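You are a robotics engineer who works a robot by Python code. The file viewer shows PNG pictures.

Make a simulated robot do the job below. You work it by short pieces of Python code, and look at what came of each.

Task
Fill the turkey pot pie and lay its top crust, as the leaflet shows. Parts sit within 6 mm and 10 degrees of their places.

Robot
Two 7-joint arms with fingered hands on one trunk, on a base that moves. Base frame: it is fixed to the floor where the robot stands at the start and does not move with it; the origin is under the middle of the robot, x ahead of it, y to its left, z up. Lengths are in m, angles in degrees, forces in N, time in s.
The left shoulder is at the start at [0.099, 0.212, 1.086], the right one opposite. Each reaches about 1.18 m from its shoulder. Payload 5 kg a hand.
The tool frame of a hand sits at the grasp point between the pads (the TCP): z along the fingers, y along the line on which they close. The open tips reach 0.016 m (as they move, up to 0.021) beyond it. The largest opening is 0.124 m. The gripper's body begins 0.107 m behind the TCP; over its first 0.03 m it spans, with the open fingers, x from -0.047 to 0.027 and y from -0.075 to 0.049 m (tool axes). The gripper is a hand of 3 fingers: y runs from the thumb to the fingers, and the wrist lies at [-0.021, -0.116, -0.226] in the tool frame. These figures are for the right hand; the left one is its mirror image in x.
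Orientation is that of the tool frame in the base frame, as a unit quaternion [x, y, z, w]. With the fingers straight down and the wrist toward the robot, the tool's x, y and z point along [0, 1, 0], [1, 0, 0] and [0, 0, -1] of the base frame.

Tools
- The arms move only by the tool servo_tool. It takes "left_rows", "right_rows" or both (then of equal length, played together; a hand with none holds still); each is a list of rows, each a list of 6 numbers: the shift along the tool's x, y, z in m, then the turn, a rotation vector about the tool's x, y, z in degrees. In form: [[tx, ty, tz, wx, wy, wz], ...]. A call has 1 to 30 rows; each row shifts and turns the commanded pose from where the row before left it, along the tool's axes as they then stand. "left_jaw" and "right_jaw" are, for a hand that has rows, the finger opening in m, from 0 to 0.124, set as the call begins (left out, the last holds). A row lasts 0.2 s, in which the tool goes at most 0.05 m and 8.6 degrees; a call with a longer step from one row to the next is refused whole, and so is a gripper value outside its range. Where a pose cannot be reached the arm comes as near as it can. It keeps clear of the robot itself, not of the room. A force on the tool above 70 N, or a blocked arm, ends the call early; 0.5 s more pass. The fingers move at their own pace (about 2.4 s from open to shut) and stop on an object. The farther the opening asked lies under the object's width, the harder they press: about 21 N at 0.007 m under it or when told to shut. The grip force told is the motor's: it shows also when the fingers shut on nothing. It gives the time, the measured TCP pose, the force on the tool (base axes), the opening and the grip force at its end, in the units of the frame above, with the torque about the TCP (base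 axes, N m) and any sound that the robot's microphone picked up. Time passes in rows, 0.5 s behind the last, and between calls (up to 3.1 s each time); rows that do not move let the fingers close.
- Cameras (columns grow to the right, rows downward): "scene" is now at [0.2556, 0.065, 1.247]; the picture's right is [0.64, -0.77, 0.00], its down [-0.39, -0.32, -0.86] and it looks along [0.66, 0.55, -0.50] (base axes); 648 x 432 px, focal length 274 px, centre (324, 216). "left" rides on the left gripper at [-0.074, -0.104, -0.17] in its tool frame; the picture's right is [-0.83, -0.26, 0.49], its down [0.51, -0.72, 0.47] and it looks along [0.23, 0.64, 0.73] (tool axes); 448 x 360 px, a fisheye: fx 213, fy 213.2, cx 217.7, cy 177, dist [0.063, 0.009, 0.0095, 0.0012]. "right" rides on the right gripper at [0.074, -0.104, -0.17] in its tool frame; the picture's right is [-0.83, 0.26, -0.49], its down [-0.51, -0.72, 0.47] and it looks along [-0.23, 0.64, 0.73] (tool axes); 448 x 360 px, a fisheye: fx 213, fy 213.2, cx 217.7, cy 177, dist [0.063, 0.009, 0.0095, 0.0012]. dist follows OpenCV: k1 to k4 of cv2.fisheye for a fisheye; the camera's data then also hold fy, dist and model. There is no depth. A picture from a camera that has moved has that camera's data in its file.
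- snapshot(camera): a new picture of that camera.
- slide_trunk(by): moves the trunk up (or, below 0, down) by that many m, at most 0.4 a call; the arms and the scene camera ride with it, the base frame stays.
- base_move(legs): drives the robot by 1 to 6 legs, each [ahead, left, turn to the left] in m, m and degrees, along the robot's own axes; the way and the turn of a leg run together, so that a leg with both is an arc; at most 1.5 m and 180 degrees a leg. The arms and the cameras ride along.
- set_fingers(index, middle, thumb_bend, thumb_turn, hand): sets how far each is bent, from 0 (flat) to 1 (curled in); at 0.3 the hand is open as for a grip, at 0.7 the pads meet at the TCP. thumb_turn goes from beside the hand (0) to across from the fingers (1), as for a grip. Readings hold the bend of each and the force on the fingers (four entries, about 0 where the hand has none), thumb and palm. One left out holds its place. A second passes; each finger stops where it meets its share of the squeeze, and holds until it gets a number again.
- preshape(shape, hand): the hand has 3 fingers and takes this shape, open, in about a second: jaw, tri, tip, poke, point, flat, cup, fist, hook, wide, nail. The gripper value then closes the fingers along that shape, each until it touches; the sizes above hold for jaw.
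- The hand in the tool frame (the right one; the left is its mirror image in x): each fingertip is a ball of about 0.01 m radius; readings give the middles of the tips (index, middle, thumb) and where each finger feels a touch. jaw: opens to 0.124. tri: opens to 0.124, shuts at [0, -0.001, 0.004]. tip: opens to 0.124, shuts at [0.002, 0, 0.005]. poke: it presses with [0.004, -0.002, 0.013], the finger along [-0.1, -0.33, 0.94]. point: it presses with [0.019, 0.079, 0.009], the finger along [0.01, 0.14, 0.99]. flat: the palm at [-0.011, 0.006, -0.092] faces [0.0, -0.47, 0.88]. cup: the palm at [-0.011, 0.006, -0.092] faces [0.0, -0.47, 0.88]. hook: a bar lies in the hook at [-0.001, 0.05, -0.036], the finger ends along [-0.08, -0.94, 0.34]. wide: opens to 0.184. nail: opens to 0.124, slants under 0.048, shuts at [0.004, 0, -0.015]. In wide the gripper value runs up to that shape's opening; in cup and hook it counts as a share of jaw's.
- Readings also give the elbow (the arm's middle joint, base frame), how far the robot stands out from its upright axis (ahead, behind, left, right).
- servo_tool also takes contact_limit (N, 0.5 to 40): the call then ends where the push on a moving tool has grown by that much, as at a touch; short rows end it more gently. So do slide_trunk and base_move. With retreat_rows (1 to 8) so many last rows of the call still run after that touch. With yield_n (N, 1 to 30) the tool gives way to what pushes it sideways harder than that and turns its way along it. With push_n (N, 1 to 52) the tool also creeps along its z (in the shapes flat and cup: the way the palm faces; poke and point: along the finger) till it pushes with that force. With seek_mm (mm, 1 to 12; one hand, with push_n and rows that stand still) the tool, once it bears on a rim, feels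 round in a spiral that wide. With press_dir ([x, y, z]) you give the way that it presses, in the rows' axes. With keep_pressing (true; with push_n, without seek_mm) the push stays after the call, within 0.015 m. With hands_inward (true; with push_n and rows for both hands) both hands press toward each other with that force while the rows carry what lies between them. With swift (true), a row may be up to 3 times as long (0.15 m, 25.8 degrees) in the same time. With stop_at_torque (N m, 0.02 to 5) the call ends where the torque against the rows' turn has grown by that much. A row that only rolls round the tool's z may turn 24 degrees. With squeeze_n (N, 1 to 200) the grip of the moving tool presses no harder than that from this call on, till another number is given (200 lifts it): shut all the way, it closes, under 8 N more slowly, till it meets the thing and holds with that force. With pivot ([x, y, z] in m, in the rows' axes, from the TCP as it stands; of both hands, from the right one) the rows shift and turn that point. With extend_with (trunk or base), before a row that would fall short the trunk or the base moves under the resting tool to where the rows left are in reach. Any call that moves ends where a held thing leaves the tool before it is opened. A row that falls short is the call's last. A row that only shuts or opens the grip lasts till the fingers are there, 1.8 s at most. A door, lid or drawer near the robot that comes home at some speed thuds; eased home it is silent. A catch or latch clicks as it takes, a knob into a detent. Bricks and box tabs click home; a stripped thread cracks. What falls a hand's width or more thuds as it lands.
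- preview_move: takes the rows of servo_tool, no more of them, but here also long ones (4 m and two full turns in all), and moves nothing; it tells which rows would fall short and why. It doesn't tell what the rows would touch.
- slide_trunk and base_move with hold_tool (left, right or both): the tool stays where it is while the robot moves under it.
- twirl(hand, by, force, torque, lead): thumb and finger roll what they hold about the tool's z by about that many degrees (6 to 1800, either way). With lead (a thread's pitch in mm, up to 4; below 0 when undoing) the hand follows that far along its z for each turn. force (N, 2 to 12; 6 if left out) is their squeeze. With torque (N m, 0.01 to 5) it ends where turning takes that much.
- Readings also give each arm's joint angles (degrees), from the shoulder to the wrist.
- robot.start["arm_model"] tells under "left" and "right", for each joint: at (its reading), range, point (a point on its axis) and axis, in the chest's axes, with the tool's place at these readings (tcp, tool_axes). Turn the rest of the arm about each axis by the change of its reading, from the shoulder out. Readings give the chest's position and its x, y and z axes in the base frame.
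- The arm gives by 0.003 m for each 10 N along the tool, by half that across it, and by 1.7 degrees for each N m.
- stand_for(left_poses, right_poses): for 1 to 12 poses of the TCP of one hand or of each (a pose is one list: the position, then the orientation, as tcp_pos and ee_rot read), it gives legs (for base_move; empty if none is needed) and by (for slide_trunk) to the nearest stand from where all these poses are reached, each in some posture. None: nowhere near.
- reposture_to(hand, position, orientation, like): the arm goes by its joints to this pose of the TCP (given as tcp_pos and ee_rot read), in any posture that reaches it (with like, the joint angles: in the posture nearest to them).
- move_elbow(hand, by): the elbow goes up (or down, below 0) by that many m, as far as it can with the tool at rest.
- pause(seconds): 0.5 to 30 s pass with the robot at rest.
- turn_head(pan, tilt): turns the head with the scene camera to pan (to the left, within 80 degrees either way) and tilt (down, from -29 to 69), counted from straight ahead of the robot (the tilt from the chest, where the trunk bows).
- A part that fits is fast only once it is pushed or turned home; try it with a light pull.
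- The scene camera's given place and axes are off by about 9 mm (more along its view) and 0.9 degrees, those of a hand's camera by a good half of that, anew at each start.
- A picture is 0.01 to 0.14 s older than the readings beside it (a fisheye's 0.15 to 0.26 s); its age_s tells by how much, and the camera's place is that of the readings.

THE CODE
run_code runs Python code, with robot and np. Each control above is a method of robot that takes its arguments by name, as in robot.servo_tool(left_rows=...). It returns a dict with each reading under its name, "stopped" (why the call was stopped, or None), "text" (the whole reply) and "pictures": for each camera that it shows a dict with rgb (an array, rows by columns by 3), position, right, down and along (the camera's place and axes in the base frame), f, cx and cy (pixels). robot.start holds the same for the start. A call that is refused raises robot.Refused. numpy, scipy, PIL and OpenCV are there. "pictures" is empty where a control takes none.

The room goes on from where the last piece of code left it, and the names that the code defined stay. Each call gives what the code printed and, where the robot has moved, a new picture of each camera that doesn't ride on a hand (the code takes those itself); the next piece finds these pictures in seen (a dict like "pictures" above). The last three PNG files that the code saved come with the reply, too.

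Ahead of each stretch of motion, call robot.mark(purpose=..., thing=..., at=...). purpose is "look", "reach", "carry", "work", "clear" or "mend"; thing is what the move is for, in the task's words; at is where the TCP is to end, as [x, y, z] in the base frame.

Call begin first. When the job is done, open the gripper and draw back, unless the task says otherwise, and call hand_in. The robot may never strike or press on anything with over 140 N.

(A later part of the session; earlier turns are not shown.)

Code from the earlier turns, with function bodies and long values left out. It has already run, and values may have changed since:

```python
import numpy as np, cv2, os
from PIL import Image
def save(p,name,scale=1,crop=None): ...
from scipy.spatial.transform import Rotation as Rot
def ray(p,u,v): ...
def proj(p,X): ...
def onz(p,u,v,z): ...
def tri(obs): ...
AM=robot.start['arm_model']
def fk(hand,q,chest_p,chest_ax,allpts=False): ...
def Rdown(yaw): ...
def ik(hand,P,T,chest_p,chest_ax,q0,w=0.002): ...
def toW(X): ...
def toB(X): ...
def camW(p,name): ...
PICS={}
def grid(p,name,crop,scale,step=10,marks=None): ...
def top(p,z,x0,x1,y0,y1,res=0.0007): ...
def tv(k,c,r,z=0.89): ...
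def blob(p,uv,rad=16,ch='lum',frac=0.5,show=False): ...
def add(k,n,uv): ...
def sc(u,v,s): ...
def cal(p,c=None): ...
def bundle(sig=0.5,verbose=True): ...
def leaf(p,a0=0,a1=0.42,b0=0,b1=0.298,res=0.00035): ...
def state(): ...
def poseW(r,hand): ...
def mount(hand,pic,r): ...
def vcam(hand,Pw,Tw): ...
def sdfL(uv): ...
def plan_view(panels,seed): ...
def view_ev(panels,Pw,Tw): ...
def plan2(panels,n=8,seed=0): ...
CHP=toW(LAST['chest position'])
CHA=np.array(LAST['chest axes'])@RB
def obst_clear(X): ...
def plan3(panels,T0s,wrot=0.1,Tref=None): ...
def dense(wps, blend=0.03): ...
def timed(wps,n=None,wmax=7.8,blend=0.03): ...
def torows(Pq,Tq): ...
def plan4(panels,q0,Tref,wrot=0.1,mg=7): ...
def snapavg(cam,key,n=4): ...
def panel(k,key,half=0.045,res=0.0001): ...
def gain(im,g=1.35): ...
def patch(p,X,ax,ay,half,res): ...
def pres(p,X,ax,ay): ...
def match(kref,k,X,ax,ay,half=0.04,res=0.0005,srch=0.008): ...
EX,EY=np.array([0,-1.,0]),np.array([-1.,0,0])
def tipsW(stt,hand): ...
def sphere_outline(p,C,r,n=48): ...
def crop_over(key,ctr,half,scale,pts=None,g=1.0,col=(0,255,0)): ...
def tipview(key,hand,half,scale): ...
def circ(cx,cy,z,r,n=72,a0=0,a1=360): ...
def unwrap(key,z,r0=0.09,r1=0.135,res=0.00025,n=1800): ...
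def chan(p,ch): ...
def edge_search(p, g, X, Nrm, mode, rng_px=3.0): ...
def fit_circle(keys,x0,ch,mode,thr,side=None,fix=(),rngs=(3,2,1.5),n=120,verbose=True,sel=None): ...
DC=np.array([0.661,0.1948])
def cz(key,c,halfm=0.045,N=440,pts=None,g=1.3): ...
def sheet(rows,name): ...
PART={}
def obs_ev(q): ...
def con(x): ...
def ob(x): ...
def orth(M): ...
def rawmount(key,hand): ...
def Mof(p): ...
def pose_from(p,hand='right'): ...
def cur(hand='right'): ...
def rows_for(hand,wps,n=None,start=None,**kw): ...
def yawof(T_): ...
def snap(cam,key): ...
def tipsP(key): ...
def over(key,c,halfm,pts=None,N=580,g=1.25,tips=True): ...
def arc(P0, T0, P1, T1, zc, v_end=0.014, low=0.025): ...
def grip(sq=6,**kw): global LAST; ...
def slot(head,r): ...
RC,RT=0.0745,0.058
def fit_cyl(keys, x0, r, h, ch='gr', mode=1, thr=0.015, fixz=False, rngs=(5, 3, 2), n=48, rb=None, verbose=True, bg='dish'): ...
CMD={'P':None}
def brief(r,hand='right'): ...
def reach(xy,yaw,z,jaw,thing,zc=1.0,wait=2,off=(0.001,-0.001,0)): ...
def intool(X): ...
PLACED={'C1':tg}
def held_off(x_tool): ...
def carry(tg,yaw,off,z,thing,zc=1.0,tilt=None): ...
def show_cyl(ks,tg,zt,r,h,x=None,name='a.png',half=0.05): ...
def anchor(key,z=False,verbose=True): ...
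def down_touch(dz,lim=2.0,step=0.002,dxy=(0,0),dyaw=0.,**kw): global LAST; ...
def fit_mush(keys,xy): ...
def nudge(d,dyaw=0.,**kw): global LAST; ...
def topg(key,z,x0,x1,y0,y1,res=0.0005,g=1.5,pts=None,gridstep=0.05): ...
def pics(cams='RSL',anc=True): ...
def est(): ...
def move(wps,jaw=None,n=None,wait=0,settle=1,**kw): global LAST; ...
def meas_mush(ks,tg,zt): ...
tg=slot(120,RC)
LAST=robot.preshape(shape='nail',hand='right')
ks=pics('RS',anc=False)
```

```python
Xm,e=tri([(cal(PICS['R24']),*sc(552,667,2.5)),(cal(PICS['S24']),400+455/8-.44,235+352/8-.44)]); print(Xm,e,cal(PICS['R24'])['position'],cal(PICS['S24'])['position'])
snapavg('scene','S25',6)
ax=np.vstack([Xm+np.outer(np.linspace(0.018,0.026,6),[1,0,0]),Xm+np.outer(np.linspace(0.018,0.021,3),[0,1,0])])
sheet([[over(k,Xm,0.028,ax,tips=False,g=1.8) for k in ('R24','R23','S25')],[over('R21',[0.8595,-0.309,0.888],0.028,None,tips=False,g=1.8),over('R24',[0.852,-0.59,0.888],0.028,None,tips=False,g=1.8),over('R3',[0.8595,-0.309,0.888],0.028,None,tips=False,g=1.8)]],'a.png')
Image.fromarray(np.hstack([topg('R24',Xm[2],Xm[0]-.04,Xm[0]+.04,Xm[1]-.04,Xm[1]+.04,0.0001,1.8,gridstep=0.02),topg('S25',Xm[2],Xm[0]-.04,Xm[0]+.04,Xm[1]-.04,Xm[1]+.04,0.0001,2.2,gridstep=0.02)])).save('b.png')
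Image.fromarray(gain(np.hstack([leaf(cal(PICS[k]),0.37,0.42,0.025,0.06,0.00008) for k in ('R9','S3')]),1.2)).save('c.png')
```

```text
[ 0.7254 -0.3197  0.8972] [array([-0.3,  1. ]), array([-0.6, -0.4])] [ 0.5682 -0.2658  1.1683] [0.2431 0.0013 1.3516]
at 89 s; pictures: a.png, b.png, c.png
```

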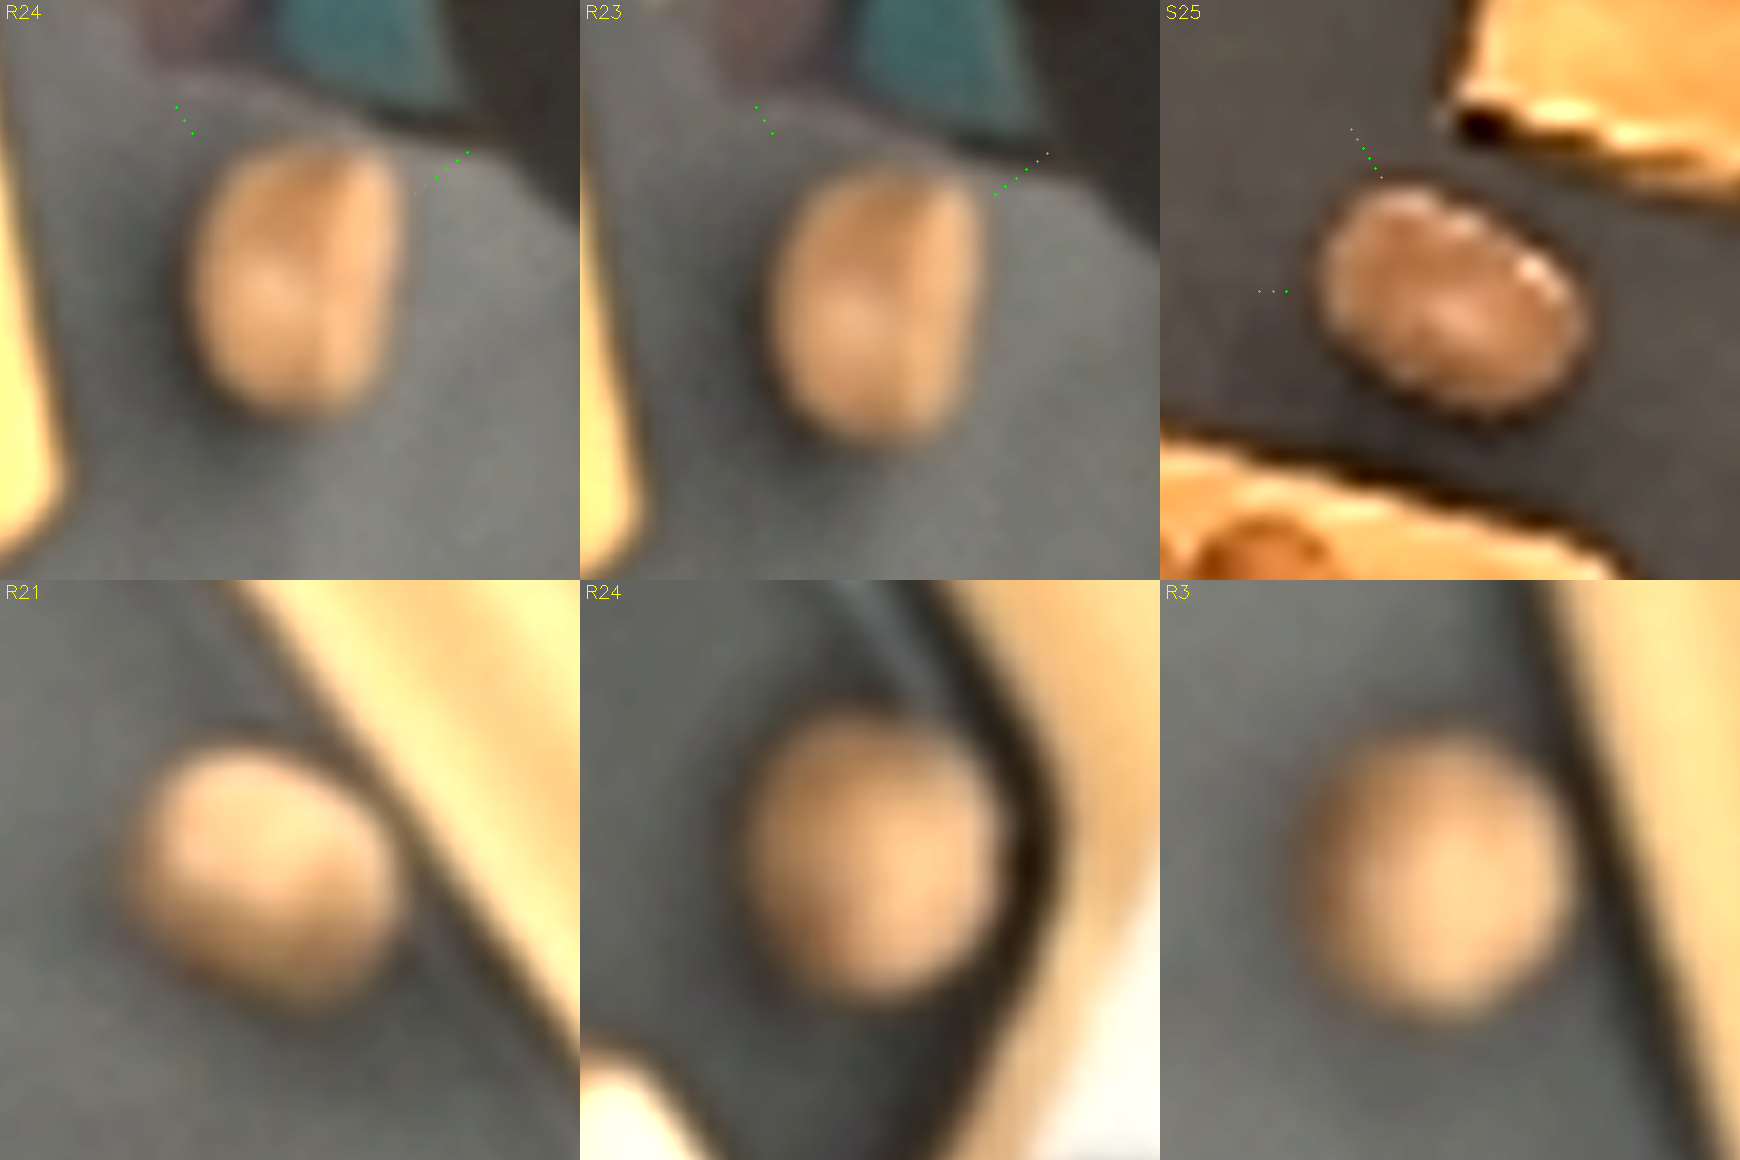

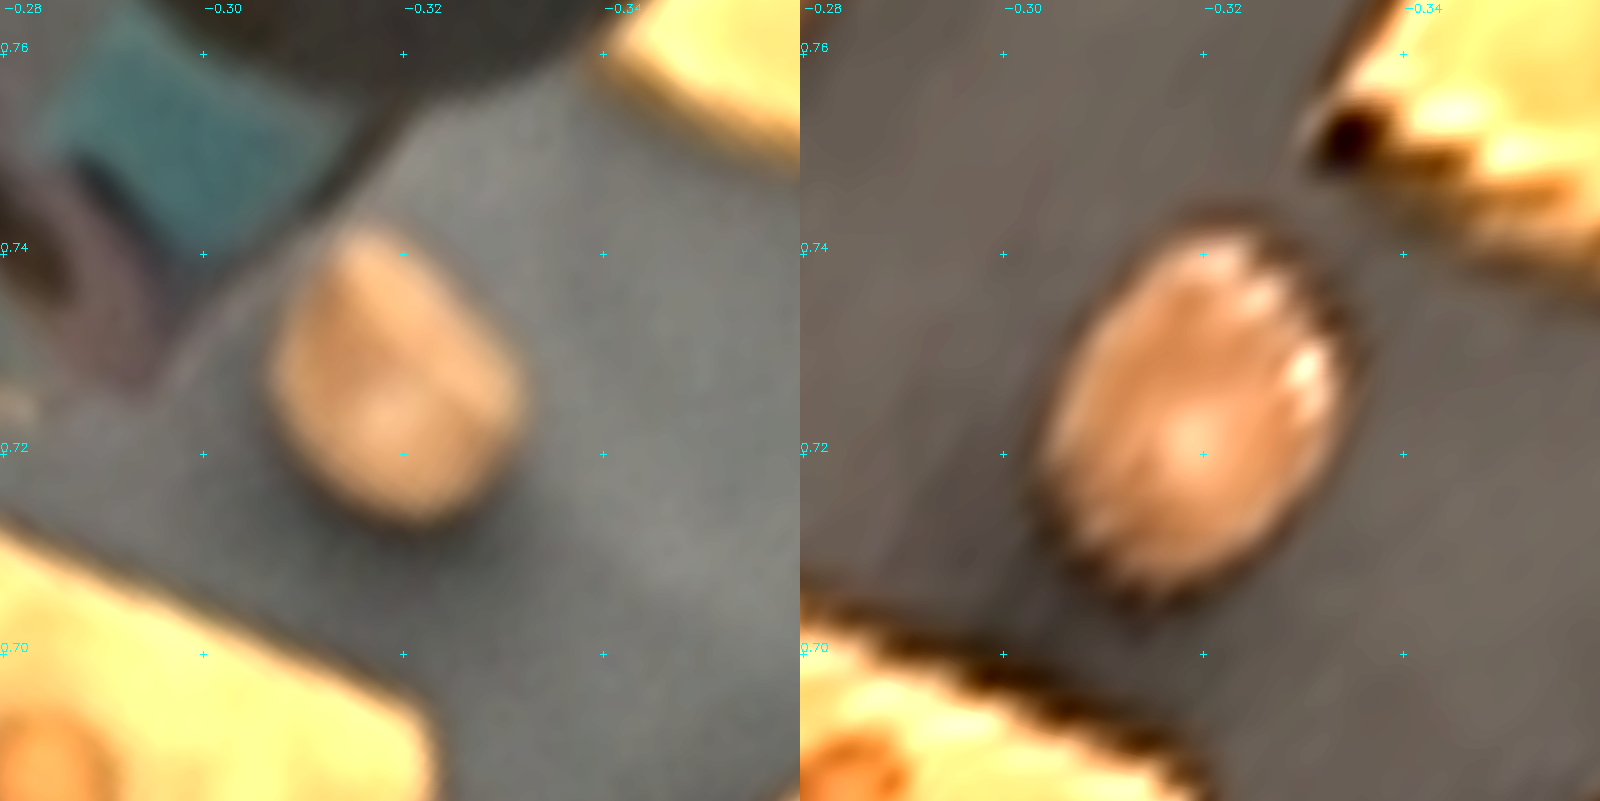

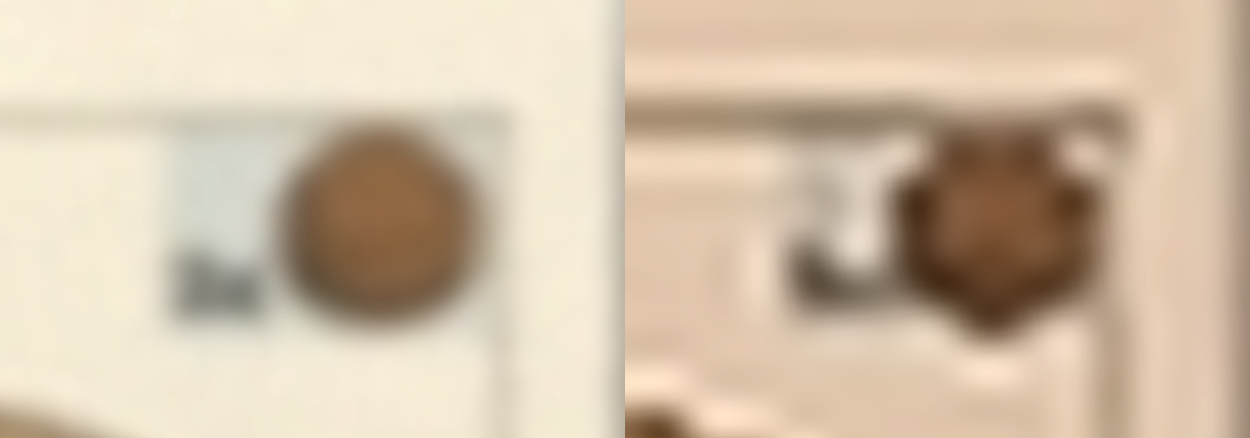

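```python
PART['M1']=np.array([0.8595,-0.309,0.889])
Tp=Rdown(88); Pp=np.r_[PART['M1'][:2],0.910]-Tp@[0.002,-0.001,0]
robot.mark(purpose='reach',thing='a mushroom',at=toB(Pp-[0,0,0.015]).tolist())
move([(Pp+[0,0,0.05],Tp,0.04,0.04),(Pp,Tp,0.012)],jaw=0.036)
ks=pics('RS',anc=False)
x=fit_cyl(ks[:1],PART['M1'],0.013,0.006,ch='r',mode=-1,thr=0.008,fixz=True,rngs=(5,3,2),bg='tray'); print('in tool',intool(x).round(4))
sheet([[over(ks[0],x,0.06,np.vstack([circ(*x,0.013,24),circ(*x[:2],0.883,0.013,24)]),N=800,g=1.8),over(ks[1],x+[0,0,0.02],0.07,None,N=800,g=2)]],'a.png')
```

```text
rows 14 t 92.1 stop  P [ 0.8614 -0.306   0.9109] rd [ 0.8608 -0.3064  0.9106] yaw 88.1 F [-1.  -0.4 -0.1] w 0.0358 ff [0.0, 0.0, 0.0, 0.0, 0.0, 0.1] q [111, 44, -81, 61, 118, -78, -75]
    ['right_fingertips: [[0.0039, 0.0279, -0.0138], [-0.0114, -0.0043, -0.0565], [0.0034, -0.0292, -0.0158]]']
    err mm [-0.2  2.1  0.9] deg [-0.    0.16  0.05]
[ 0.8598 -0.3081  0.889 ] {'R26': (37, -0.4, 0.4)}
in tool [ 0.0014 -0.0021  0.0219]
at 92 s; pictures: scene, a.png
```

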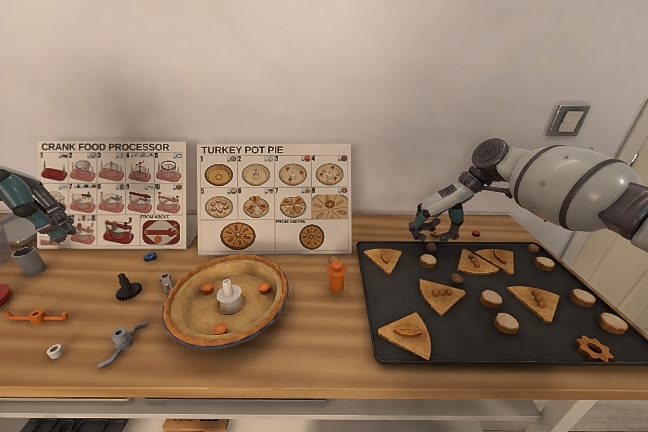

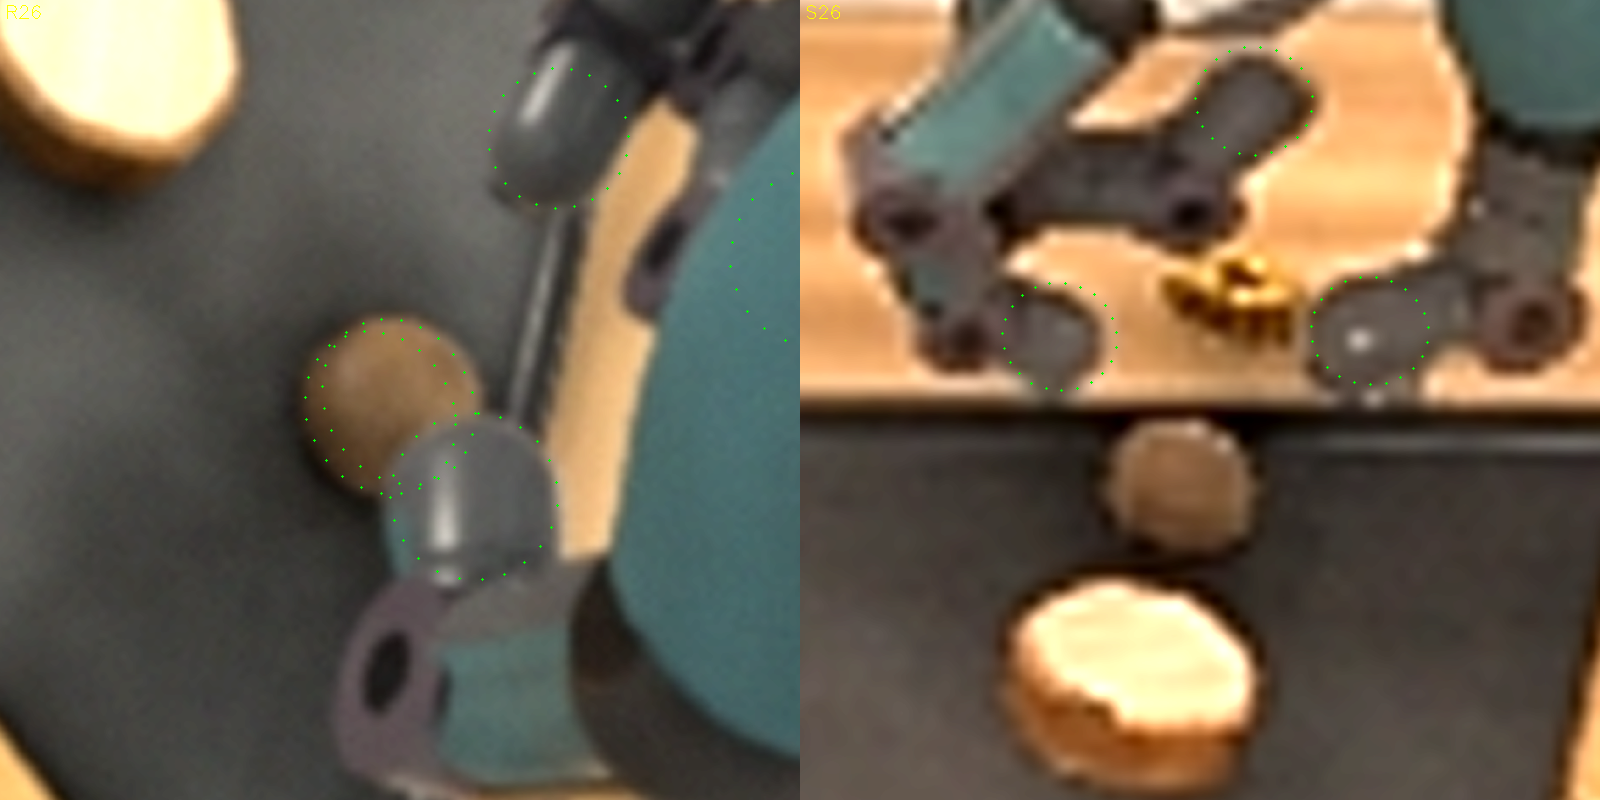

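```python
def Rt(yaw,tilt): return Rdown(yaw)@Rot.from_euler('y',-tilt,degrees=True).as_matrix()
rgR=np.array(AM['right']['range'])
def margin(P,T,q0=None):
    best=None
    for qs in ([104,24,-80,109,60,-75,30],[110,50,-80,80,110,-70,-60],[118,0,-95,90,54,-100,113]) if q0 is None else [q0]:
        q,e=ik('right',P,T,CHP,CHA,np.array(qs,float)); mg=np.min(np.minimum(q-rgR[:,0],rgR[:,1]-q))-1000*max(e-0.01,0)
        if best is None or mg>best[0]: best=(round(mg),q.round().astype(int).tolist())
    return best
for nm,xy,yaw,tl in (('M1',PART['M1'],88,25),('s0',slot(0,RC),90,25),('M2',PART['M2'],37,-18),('M2',PART['M2'],37,20),('s120',slot(120,RC),30,-18),('s240',slot(240,RC),-30,25),('s240',slot(240,RC),150,-18),('flip pick',Xm,42,45),('flip put',[0.69,-0.17],42,-55),('flip put',[0.69,-0.17],0,-55)):
    print(nm,yaw,tl,margin(np.r_[xy[:2],0.885],Rt(yaw,tl)))
```

```text
M1 88 25 (51, [87, 51, -51, 83, 95, -64, -78])
s0 90 25 (42, [98, 19, -76, 98, 59, -57, -21])
M2 37 -18 (29, [99, 47, -47, 31, 99, -85, -54])
M2 37 20 (63, [85, 64, -51, 77, 79, -52, -39])
s120 30 -18 (36, [99, 17, -81, 108, 47, -66, 68])
s240 -30 25 (13, [133, -5, -116, 95, 83, -102, 117])
s240 150 -18 (18, [112, 7, -92, 72, 123, -97, -78])
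flip pick 42 45 (19, [83, 66, -67, 125, 21, -63, 12])
flip put 42 -55 (41, [68, 45, -35, 88, 113, -74, -3])
flip put 0 -55 (29, [65, 66, -51, 115, 78, -25, 54])
at 92 s; pictures: none, as the robot has not moved
```

```python
GN=np.array([0.0036,-0.0006,-0.012])
def Gpos(): 
    Pw,Tw=est(); return Pw+Tw@GN
xm=x.copy(); Tp=Rt(88,25); Pp=np.r_[xm[:2],0.898]-Tp@GN
move([(Pp,Tp,0.012)],settle=0)
ks=pics('RS',anc=False)
x=fit_cyl(ks[:1],xm,0.013,0.006,ch='r',mode=-1,thr=0.008,fixz=True,rngs=(5,3,2),bg='tray'); print('G',Gpos().round(4),'corr',((x-Gpos())*1000).round(1))
sheet([[over(ks[0],x,0.06,np.vstack([circ(*x,0.013,24),circ(*x[:2],0.883,0.013,24)]),N=800,g=1.8),over(ks[1],x+[0,0,0.02],0.07,None,N=800,g=2)]],'a.png')
```

```text
rows 6 t 93.7 stop  P [ 0.8681 -0.3077  0.8891] rd [ 0.8673 -0.3096  0.8898] yaw 88.0 F [ 1.  -0.7 -0.1] w 0.0357 ff [0.0, 0.0, 0.0, 0.0, 0.0, 0.1] q [105, 55, -79, 81, 110, -52, -81]
    ['right_fingertips: [[0.0039, 0.0279, -0.0138], [-0.0114, -0.0043, -0.0565], [0.0034, -0.0292, -0.0158]]']
    err mm [-0.1  0.1  0.5] deg [ 0.05 -0.09 -0.01]
[ 0.8598 -0.3077  0.889 ] {'R27': (34, -0.19, 0.36)}
G [ 0.8597 -0.3083  0.8983] corr [ 0.2  0.7 -9.3]
at 94 s; pictures: scene, a.png
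```

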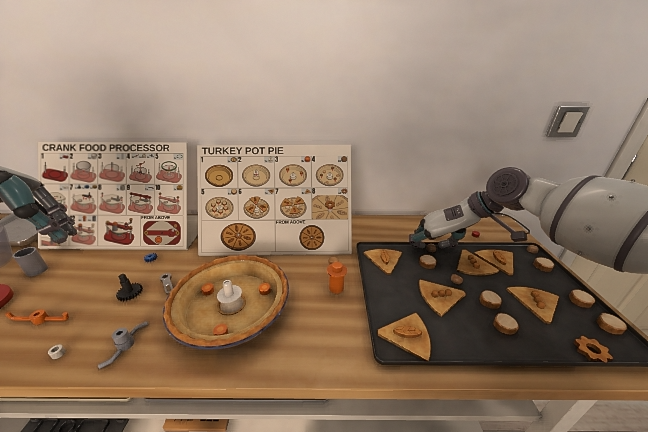

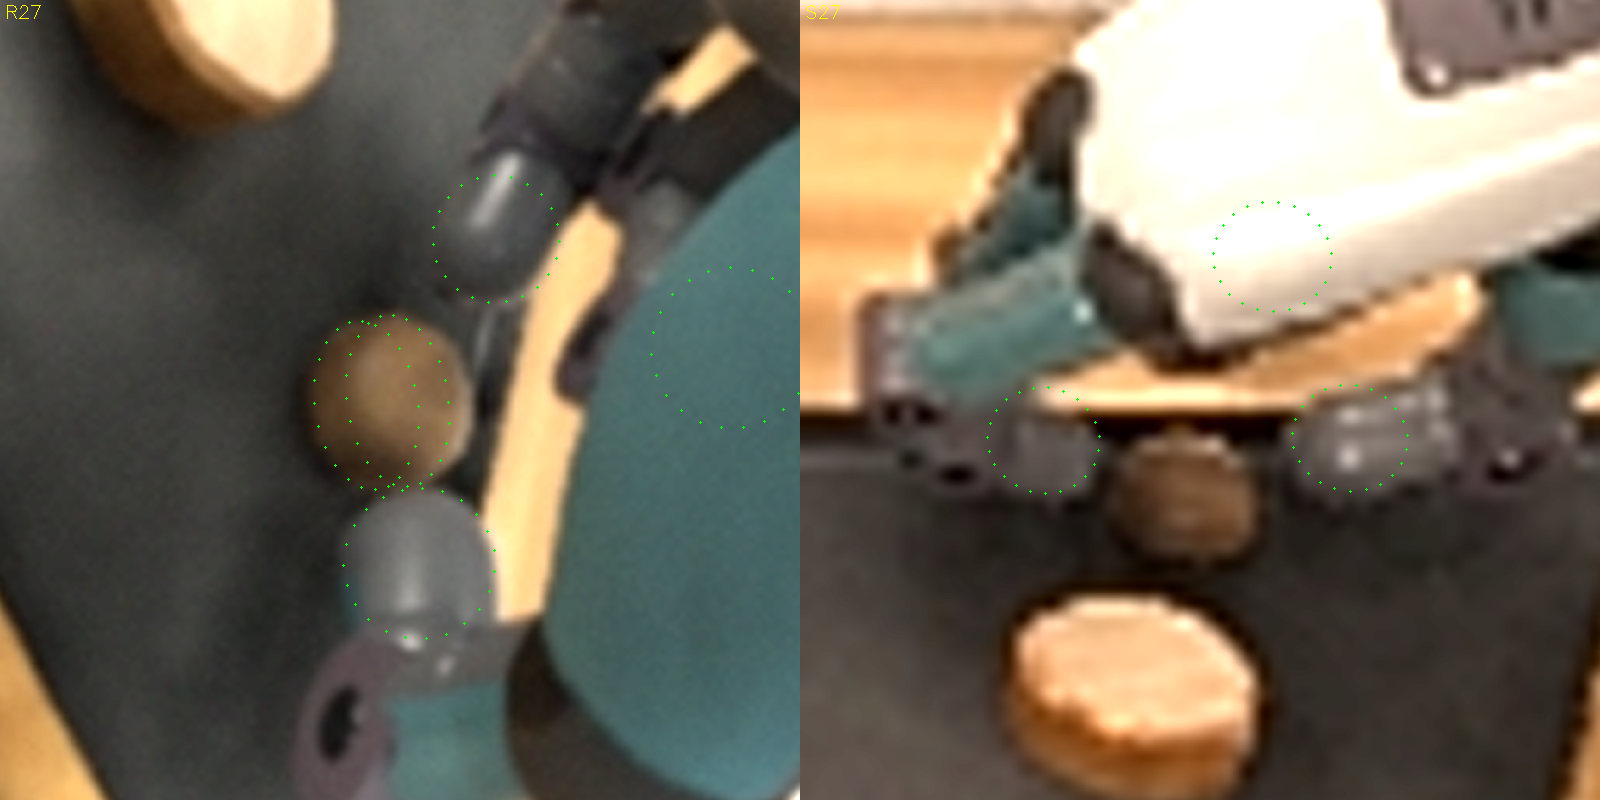

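```python
down_touch(0.013,step=0.0026,lim=2.0); print(Gpos())
grip(5)
ks=pics('RS',anc=False)
sheet([[over(ks[0],x,0.06,np.vstack([circ(*x,0.013,24),circ(*x[:2],0.883,0.013,24)]),N=800,g=1.8),over(ks[1],x+[0,0,0.02],0.07,None,N=800,g=2)]],'a.png')
```

```text
t 95.1 stop stopped in row 4 (right hand): the force on the tool changed P [ 0.8691 -0.3062  0.8855] rd [ 0.8667 -0.3085  0.8843] yaw 87.9 F [ 0.4 -0.2  0.1] w 0.0357 ff [0.7, 0.0, 0.1, 0.0, 0.0, 0.0] q [104, 54, -79, 81, 110, -52, -81]
    ['right_fingertips: [[0.0039, 0.0279, -0.0138], [-0.0114, -0.0043, -0.0565], [0.0034, -0.0292, -0.0158]]', 'right_touch: [[0.0093, 0.0234, -0.0036], -, -]']
[ 0.8597 -0.308   0.8943]
t 96.6 stop  P [ 0.869  -0.306   0.8857] rd [ 0.8666 -0.3083  0.8846] yaw 88.0 F [ 0.3 -0.   1.9] w 0.0191 ff [3.7, 0.1, 0.1, 0.1, 2.7, 0.1] q [104, 54, -79, 81, 110, -52, -81]
    ['right_mean force: [0.11, 0.16, 0.81]', 'right_fingertips: [[0.0052, 0.018, -0.014], [-0.0118, -0.0055, -0.0638], [0.004, -0.0231, -0.0161]]', 'right_touch: [[0.0066, 0.0116, -0.0105], -, [0.0045, -0.0157, -0.0133]]']
at 97 s; pictures: scene, a.png
```

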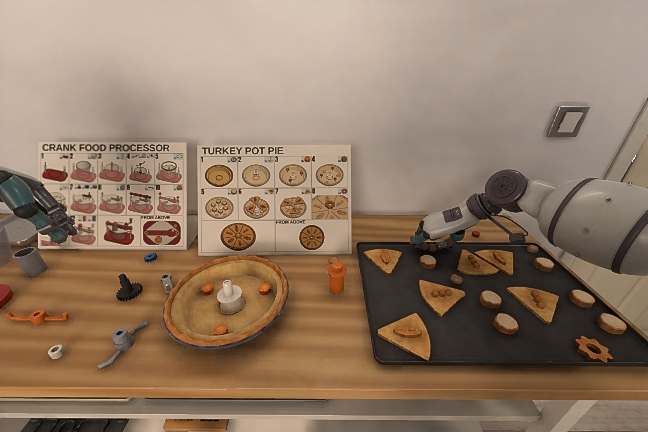

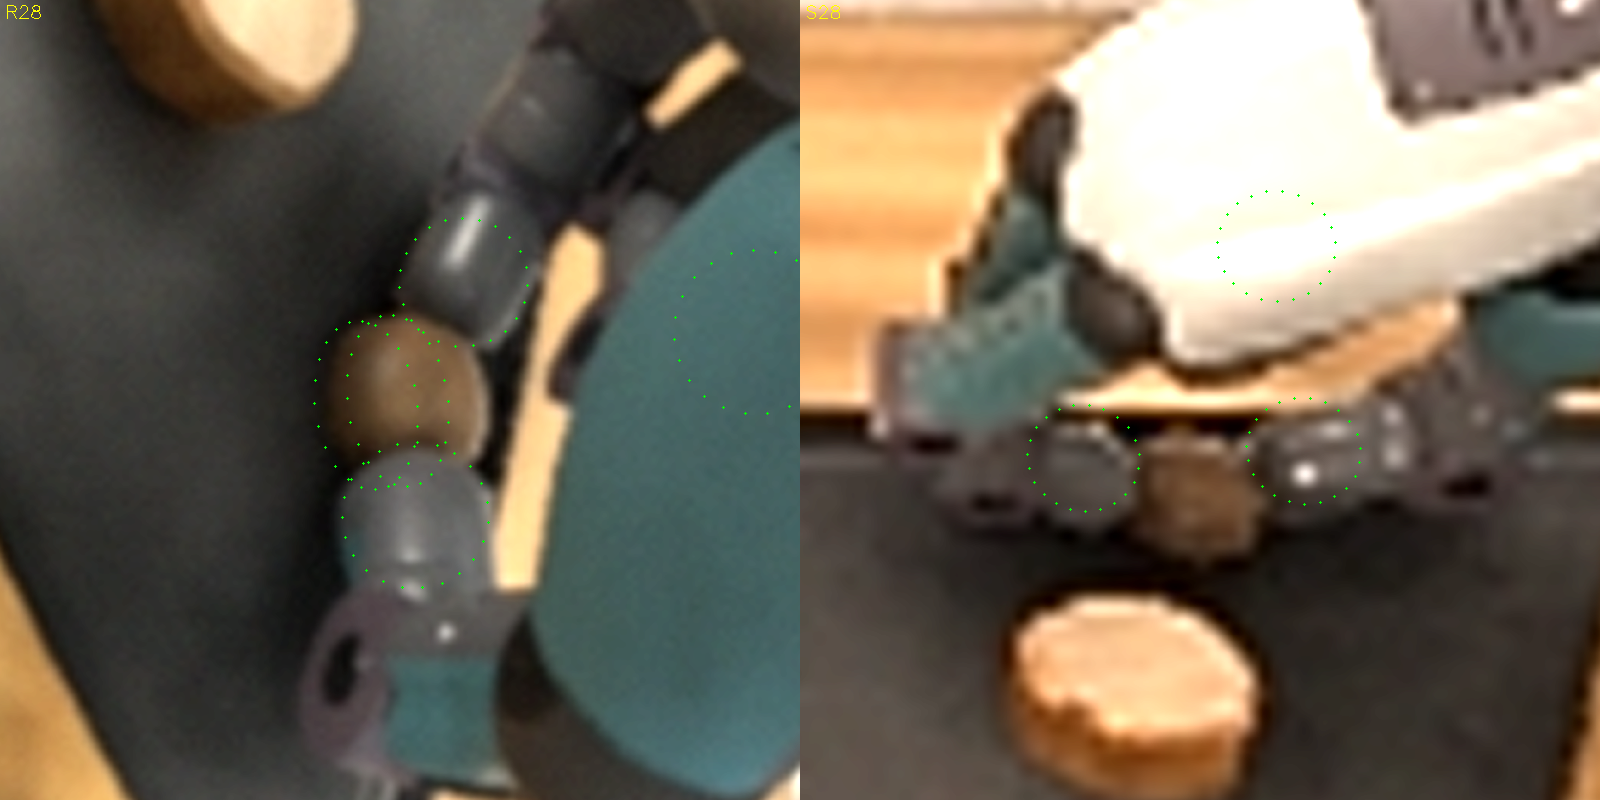

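```python
robot.mark(purpose='carry',thing='a mushroom',at=toB(np.r_[slot(0,RC),0.892]).tolist())
P0,T0=est(); move([(P0+[0,0,0.012],T0,0.006)],squeeze_n=3,settle=1)
k1=pics('R',anc=False)[0]
LAST=robot.pause(seconds=1.0); brief(LAST)
k2=pics('R',anc=False)[0]
cI=proj(cal(PICS['R28']),x)[0]
sheet([[crop_over(k,cI,29,10,None,1.8) for k in ('R28',k1,k2)]],'a.png')
```

```text
rows 4 t 97.8 stop  P [ 0.8696 -0.3065  0.8963] rd [ 0.8688 -0.3076  0.8963] yaw 87.9 F [-1.   0.6  0.4] w 0.019 ff [2.7, 0.0, 0.1, 0.0, 2.5, 0.0] q [105, 54, -78, 81, 110, -53, -80]
    ['right_fingertips: [[0.0052, 0.018, -0.014], [-0.012, -0.004, -0.0649], [0.004, -0.0231, -0.0161]]', 'right_touch: [[0.0047, 0.0108, -0.013], -, [0.0056, -0.015, -0.0139]]']
    err mm [ 1.5  1.1 -0.9] deg [-0.08  0.09 -0.11]
t 98.8 stop  P [ 0.8697 -0.3064  0.8962] rd [ 0.8689 -0.3074  0.8962] yaw 87.9 F [-0.6 -1.3 -0.1] w 0.019 ff [2.5, 0.0, 0.1, 0.0, 2.4, 0.0] q [105, 54, -78, 81, 110, -53, -80]
    ['right_mean force: [-0.06, 0.03, -0.18]', 'right_fingertips: [[0.0052, 0.018, -0.014], [-0.012, -0.004, -0.0649], [0.004, -0.0231, -0.0161]]', 'right_touch: [[0.0053, 0.0112, -0.0122], -, [0.0054, -0.0152, -0.0129]]']
at 99 s; pictures: scene, a.png
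```

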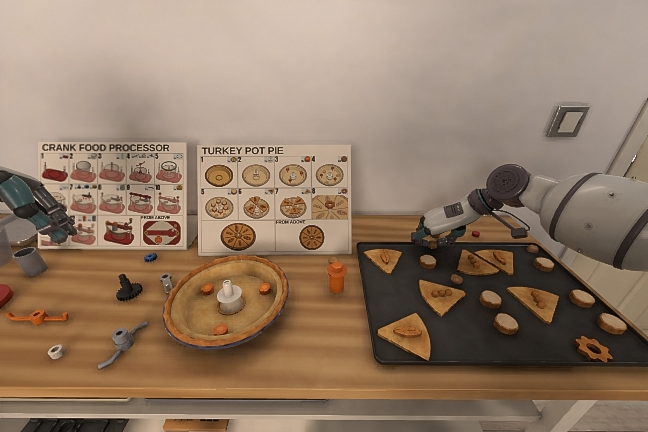

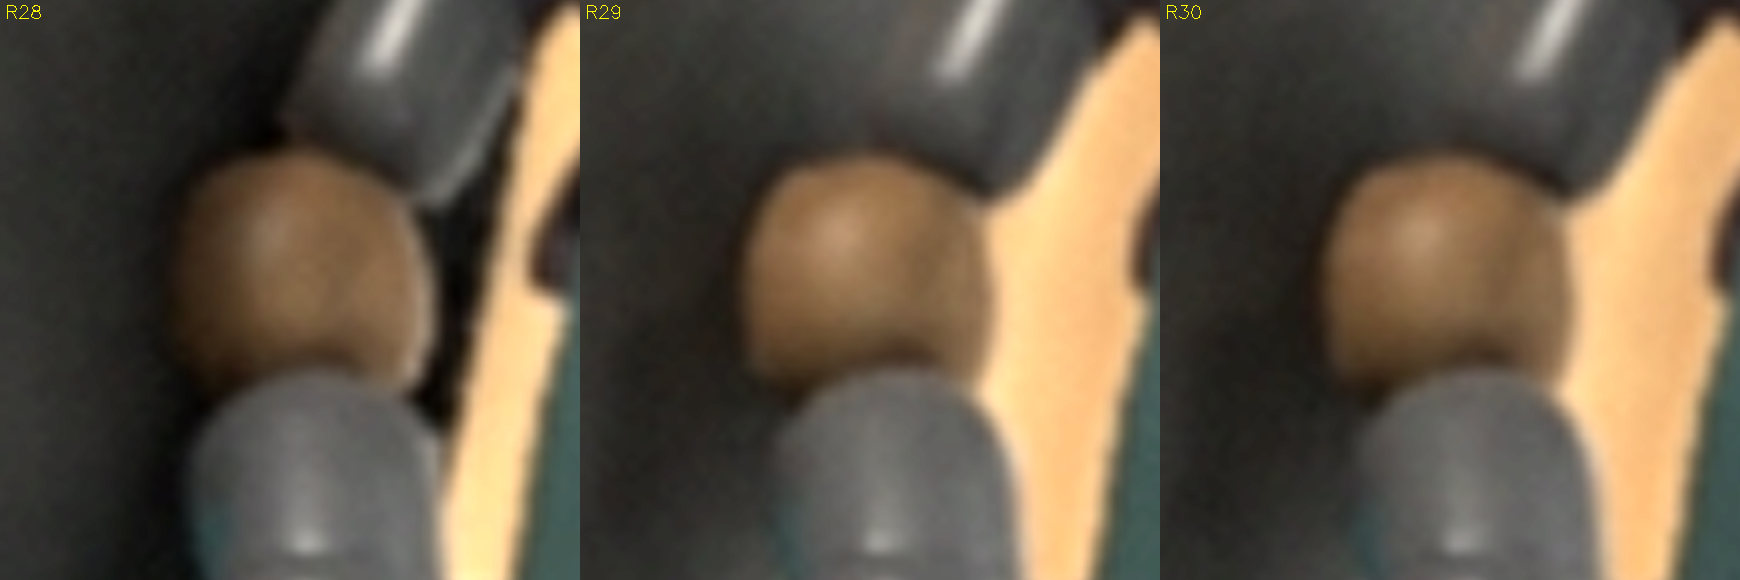

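```python
f=np.array(LAST['right_touch'][0]) if False else None
def carryG(tg,T1,G,z,zc=0.98,thing=None):
    Pg=np.r_[tg,z]-T1@G
    if thing: robot.mark(purpose='carry',thing=thing,at=toB(Pg-[0,0,0.008]).tolist())
    P0,T0=est(); move(arc(P0,T0,Pg,T1,zc))
Gm=np.array([0.0045,-0.002,-0.012]); tg=slot(0,0.074)
carryG(tg,Rt(88,25),Gm,0.901+0.013)
ks=pics(); Pw,Tw=cur(); g=Pw+Tw@Gm; print(g)
pts=np.vstack([circ(*tg,g[2]-0.002,0.013,24),circ(*tg,g[2]-0.012,0.013,24)])
sheet([[over(k,np.r_[tg,0.915],0.075,pts,tips=False,g=1.5) for k in ks]],'a.png')
```

```text
rows 20 t 102.4 stop stopped in row 17 (right hand): the held thing left the tool P [0.7493 0.1747 0.9755] rd [0.7492 0.1714 0.9769] yaw 87.9 F [ 0.7 -1.   0.1] w 0.0091 ff [0.0, 0.1, 0.0, 0.0, 0.1, 0.0] q [118, 22, -88, 99, 72, -51, -14]
    ['right_fingertips: [[0.0064, 0.0116, -0.0146], [-0.0119, -0.0041, -0.0569], [0.0029, -0.0167, -0.0167]]']
    err mm [  5.1 -21.8  70.5] deg [-0.32  0.24 -0.1 ]
R31 anchor mm [-3.  -3.   0.3] (133, 13)
[0.7401 0.1731 0.9845]
at 103 s; pictures: scene, a.png
```

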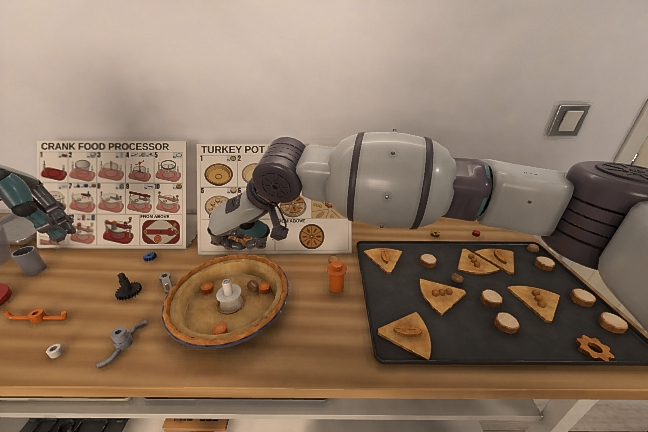

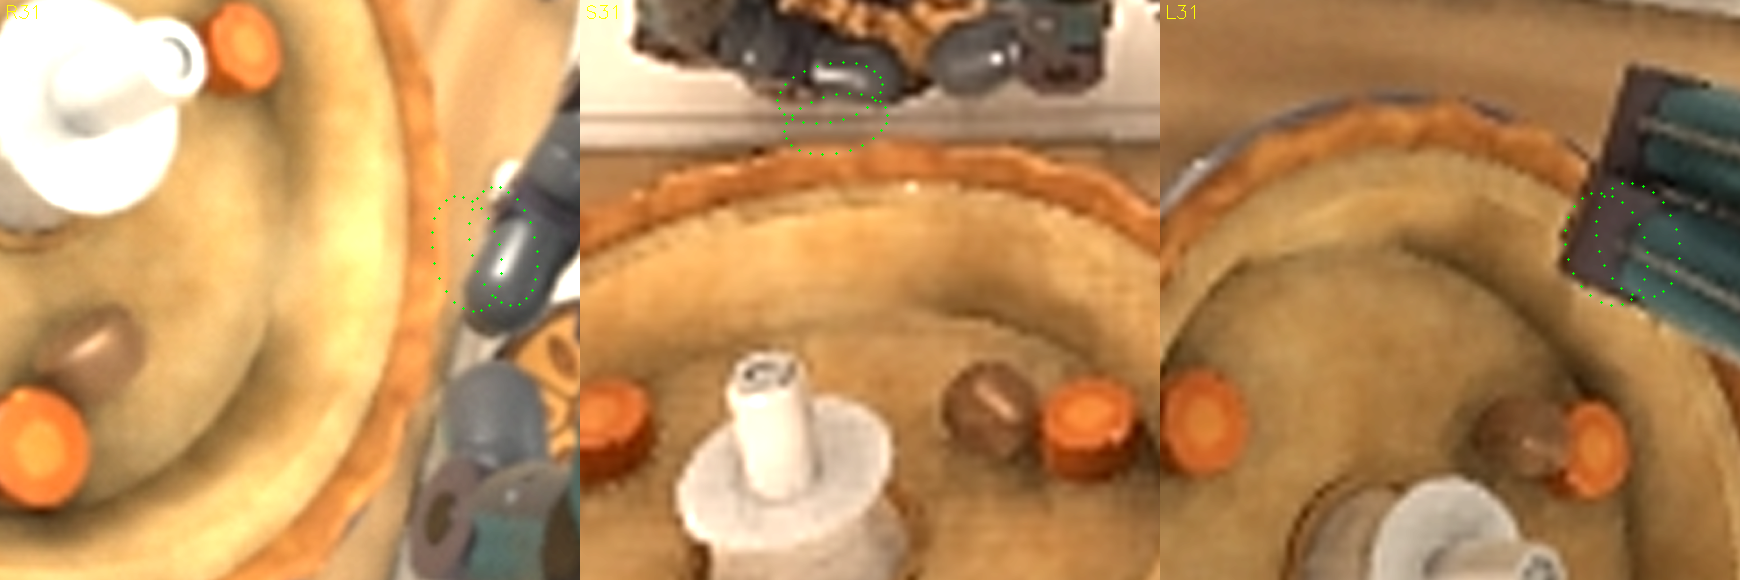

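```python
robot.mark(purpose='mend',thing='the dropped mushroom',at=toB(cur()[0]).tolist())
LAST=robot.pause(seconds=1.0); brief(LAST); CMD['P']=None; CMD['T']=None
ks=pics()
cs=np.vstack([np.vstack([circ(*PLACED[n],0.900,0.013,24)]) for n in ('C1','C2','C3')])
sheet([[over(k,[0.70,0.15,0.895],0.05,cs,tips=False,g=1.3) for k in ks],[over(k,np.r_[DC,0.9],0.13,cs,tips=False,g=1.3) for k in ks]],'a.png')
```

```text
t 103.5 stop  P [0.7494 0.173  0.9765] rd [0.75   0.1735 0.9755] yaw 87.8 F [ 0.1 -0.5  0.2] w 0.0 ff [0.0, 0.0, 0.1, 0.1, 0.0, 0.0] q [118, 22, -88, 99, 72, -51, -14]
    ['right_mean force: [0.1, -0.19, 0.05]', 'right_fingertips: [[0.0062, 0.0059, -0.0138], [-0.0111, -0.0044, -0.0608], [0.0032, -0.0101, -0.0162]]']
R32 anchor mm [-2.2 -0.2 -1.6] (133, 12)
at 104 s; pictures: scene, a.png
```

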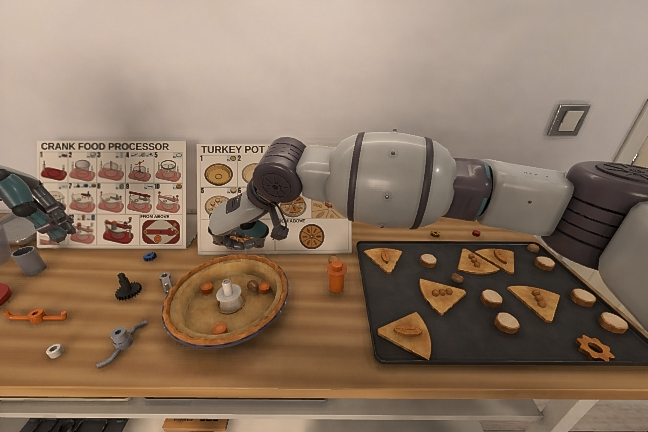

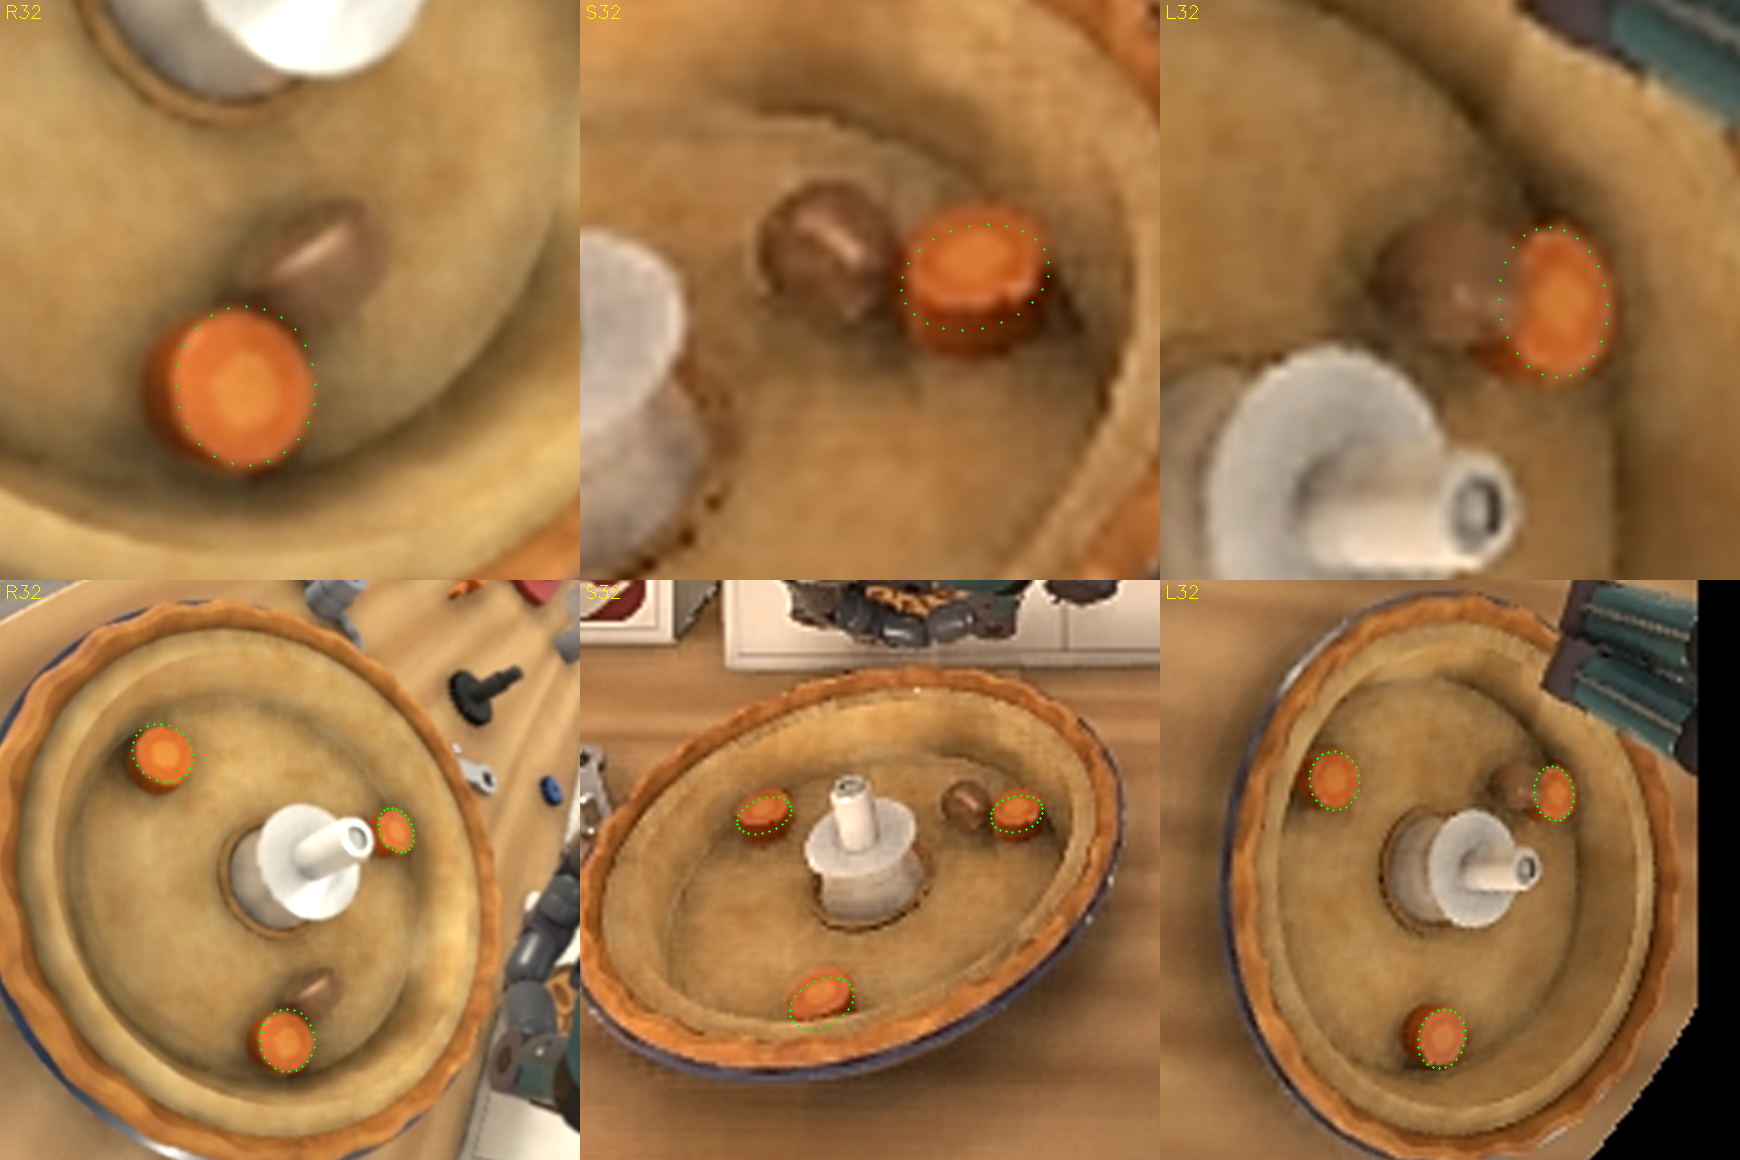

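```python
for c,k in (('scene','S33'),('left','L33'),('right','R33')):
    snapavg(c,k,8); anchor(k)
X2,e=tri([(cal(PICS['R33']),*(proj(cal(PICS['R32']),[0.70,0.15,0.895])[0]+np.array([316-290,262-290])/(290/(pres(cal(PICS['R32']),np.array([0.70,0.15,0.895]),EX,EY)[0]*50)))),
 (cal(PICS['S33']),*(proj(cal(PICS['S32']),[0.70,0.15,0.895])[0]+np.array([250-290,250-290])/(290/(pres(cal(PICS['S32']),np.array([0.70,0.15,0.895]),EX,EY)[0]*50)))),
 (cal(PICS['L33']),*(proj(cal(PICS['L32']),[0.70,0.15,0.895])[0]+np.array([287-290,277-290])/(290/(pres(cal(PICS['L32']),np.array([0.70,0.15,0.895]),EX,EY)[0]*50))))]); print(X2,e)
for k in ('R33','S33','L33'):
    v=cal(PICS[k])['position']-X2; v/=np.linalg.norm(v); print(k,v,np.degrees(np.arcsin(v[2])),np.degrees(np.arctan2(v[1],v[0])))
def axes_pts(X): return np.vstack([X+np.outer(np.linspace(0.017,0.025,6),[1,0,0]),X+np.outer(np.linspace(0.017,0.021,3),[0,1,0]),X+np.outer([0.022],[0,0,1])])
def stretch(im):
    g=im.astype(float); lo,hi=np.percentile(g,1),np.percentile(g,99); return np.clip((g-lo)/(hi-lo)*255,0,255).astype(np.uint8)
sheet([[over(k,X2,0.026,axes_pts(X2),tips=False,g=1.5) for k in ('R33','S33','L33')],[over('R27',[0.8598,-0.3077,0.889],0.026,None,tips=False,g=2.2),over('R26',[0.8598,-0.3077,0.889],0.026,None,tips=False,g=2.2),over('R27',Xm,0.026,axes_pts(Xm),tips=False,g=2)]],'a.png')
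```

```text
S33 anchor mm [-0.1  0.2  0. ] (94, 0)
L33 anchor mm [ 0.2  5.1 -0. ] (87, 0)
R33 anchor mm [-2.3 -0.2 -1.6] (133, 12)
[0.701  0.1556 0.8999] [array([1. , 0.3]), array([0.1, 0.2]), array([-0.1,  0.4])]
R33 [-0.4119 -0.3394  0.8457] 57.746193475003366 -140.51115337528933
S33 [-0.6943 -0.2347  0.6804] 42.87205822091094 -161.31863913918167
L33 [-0.0881  0.6706  0.7366] 47.439248398814186 97.48039732941065
at 104 s; pictures: a.png
```

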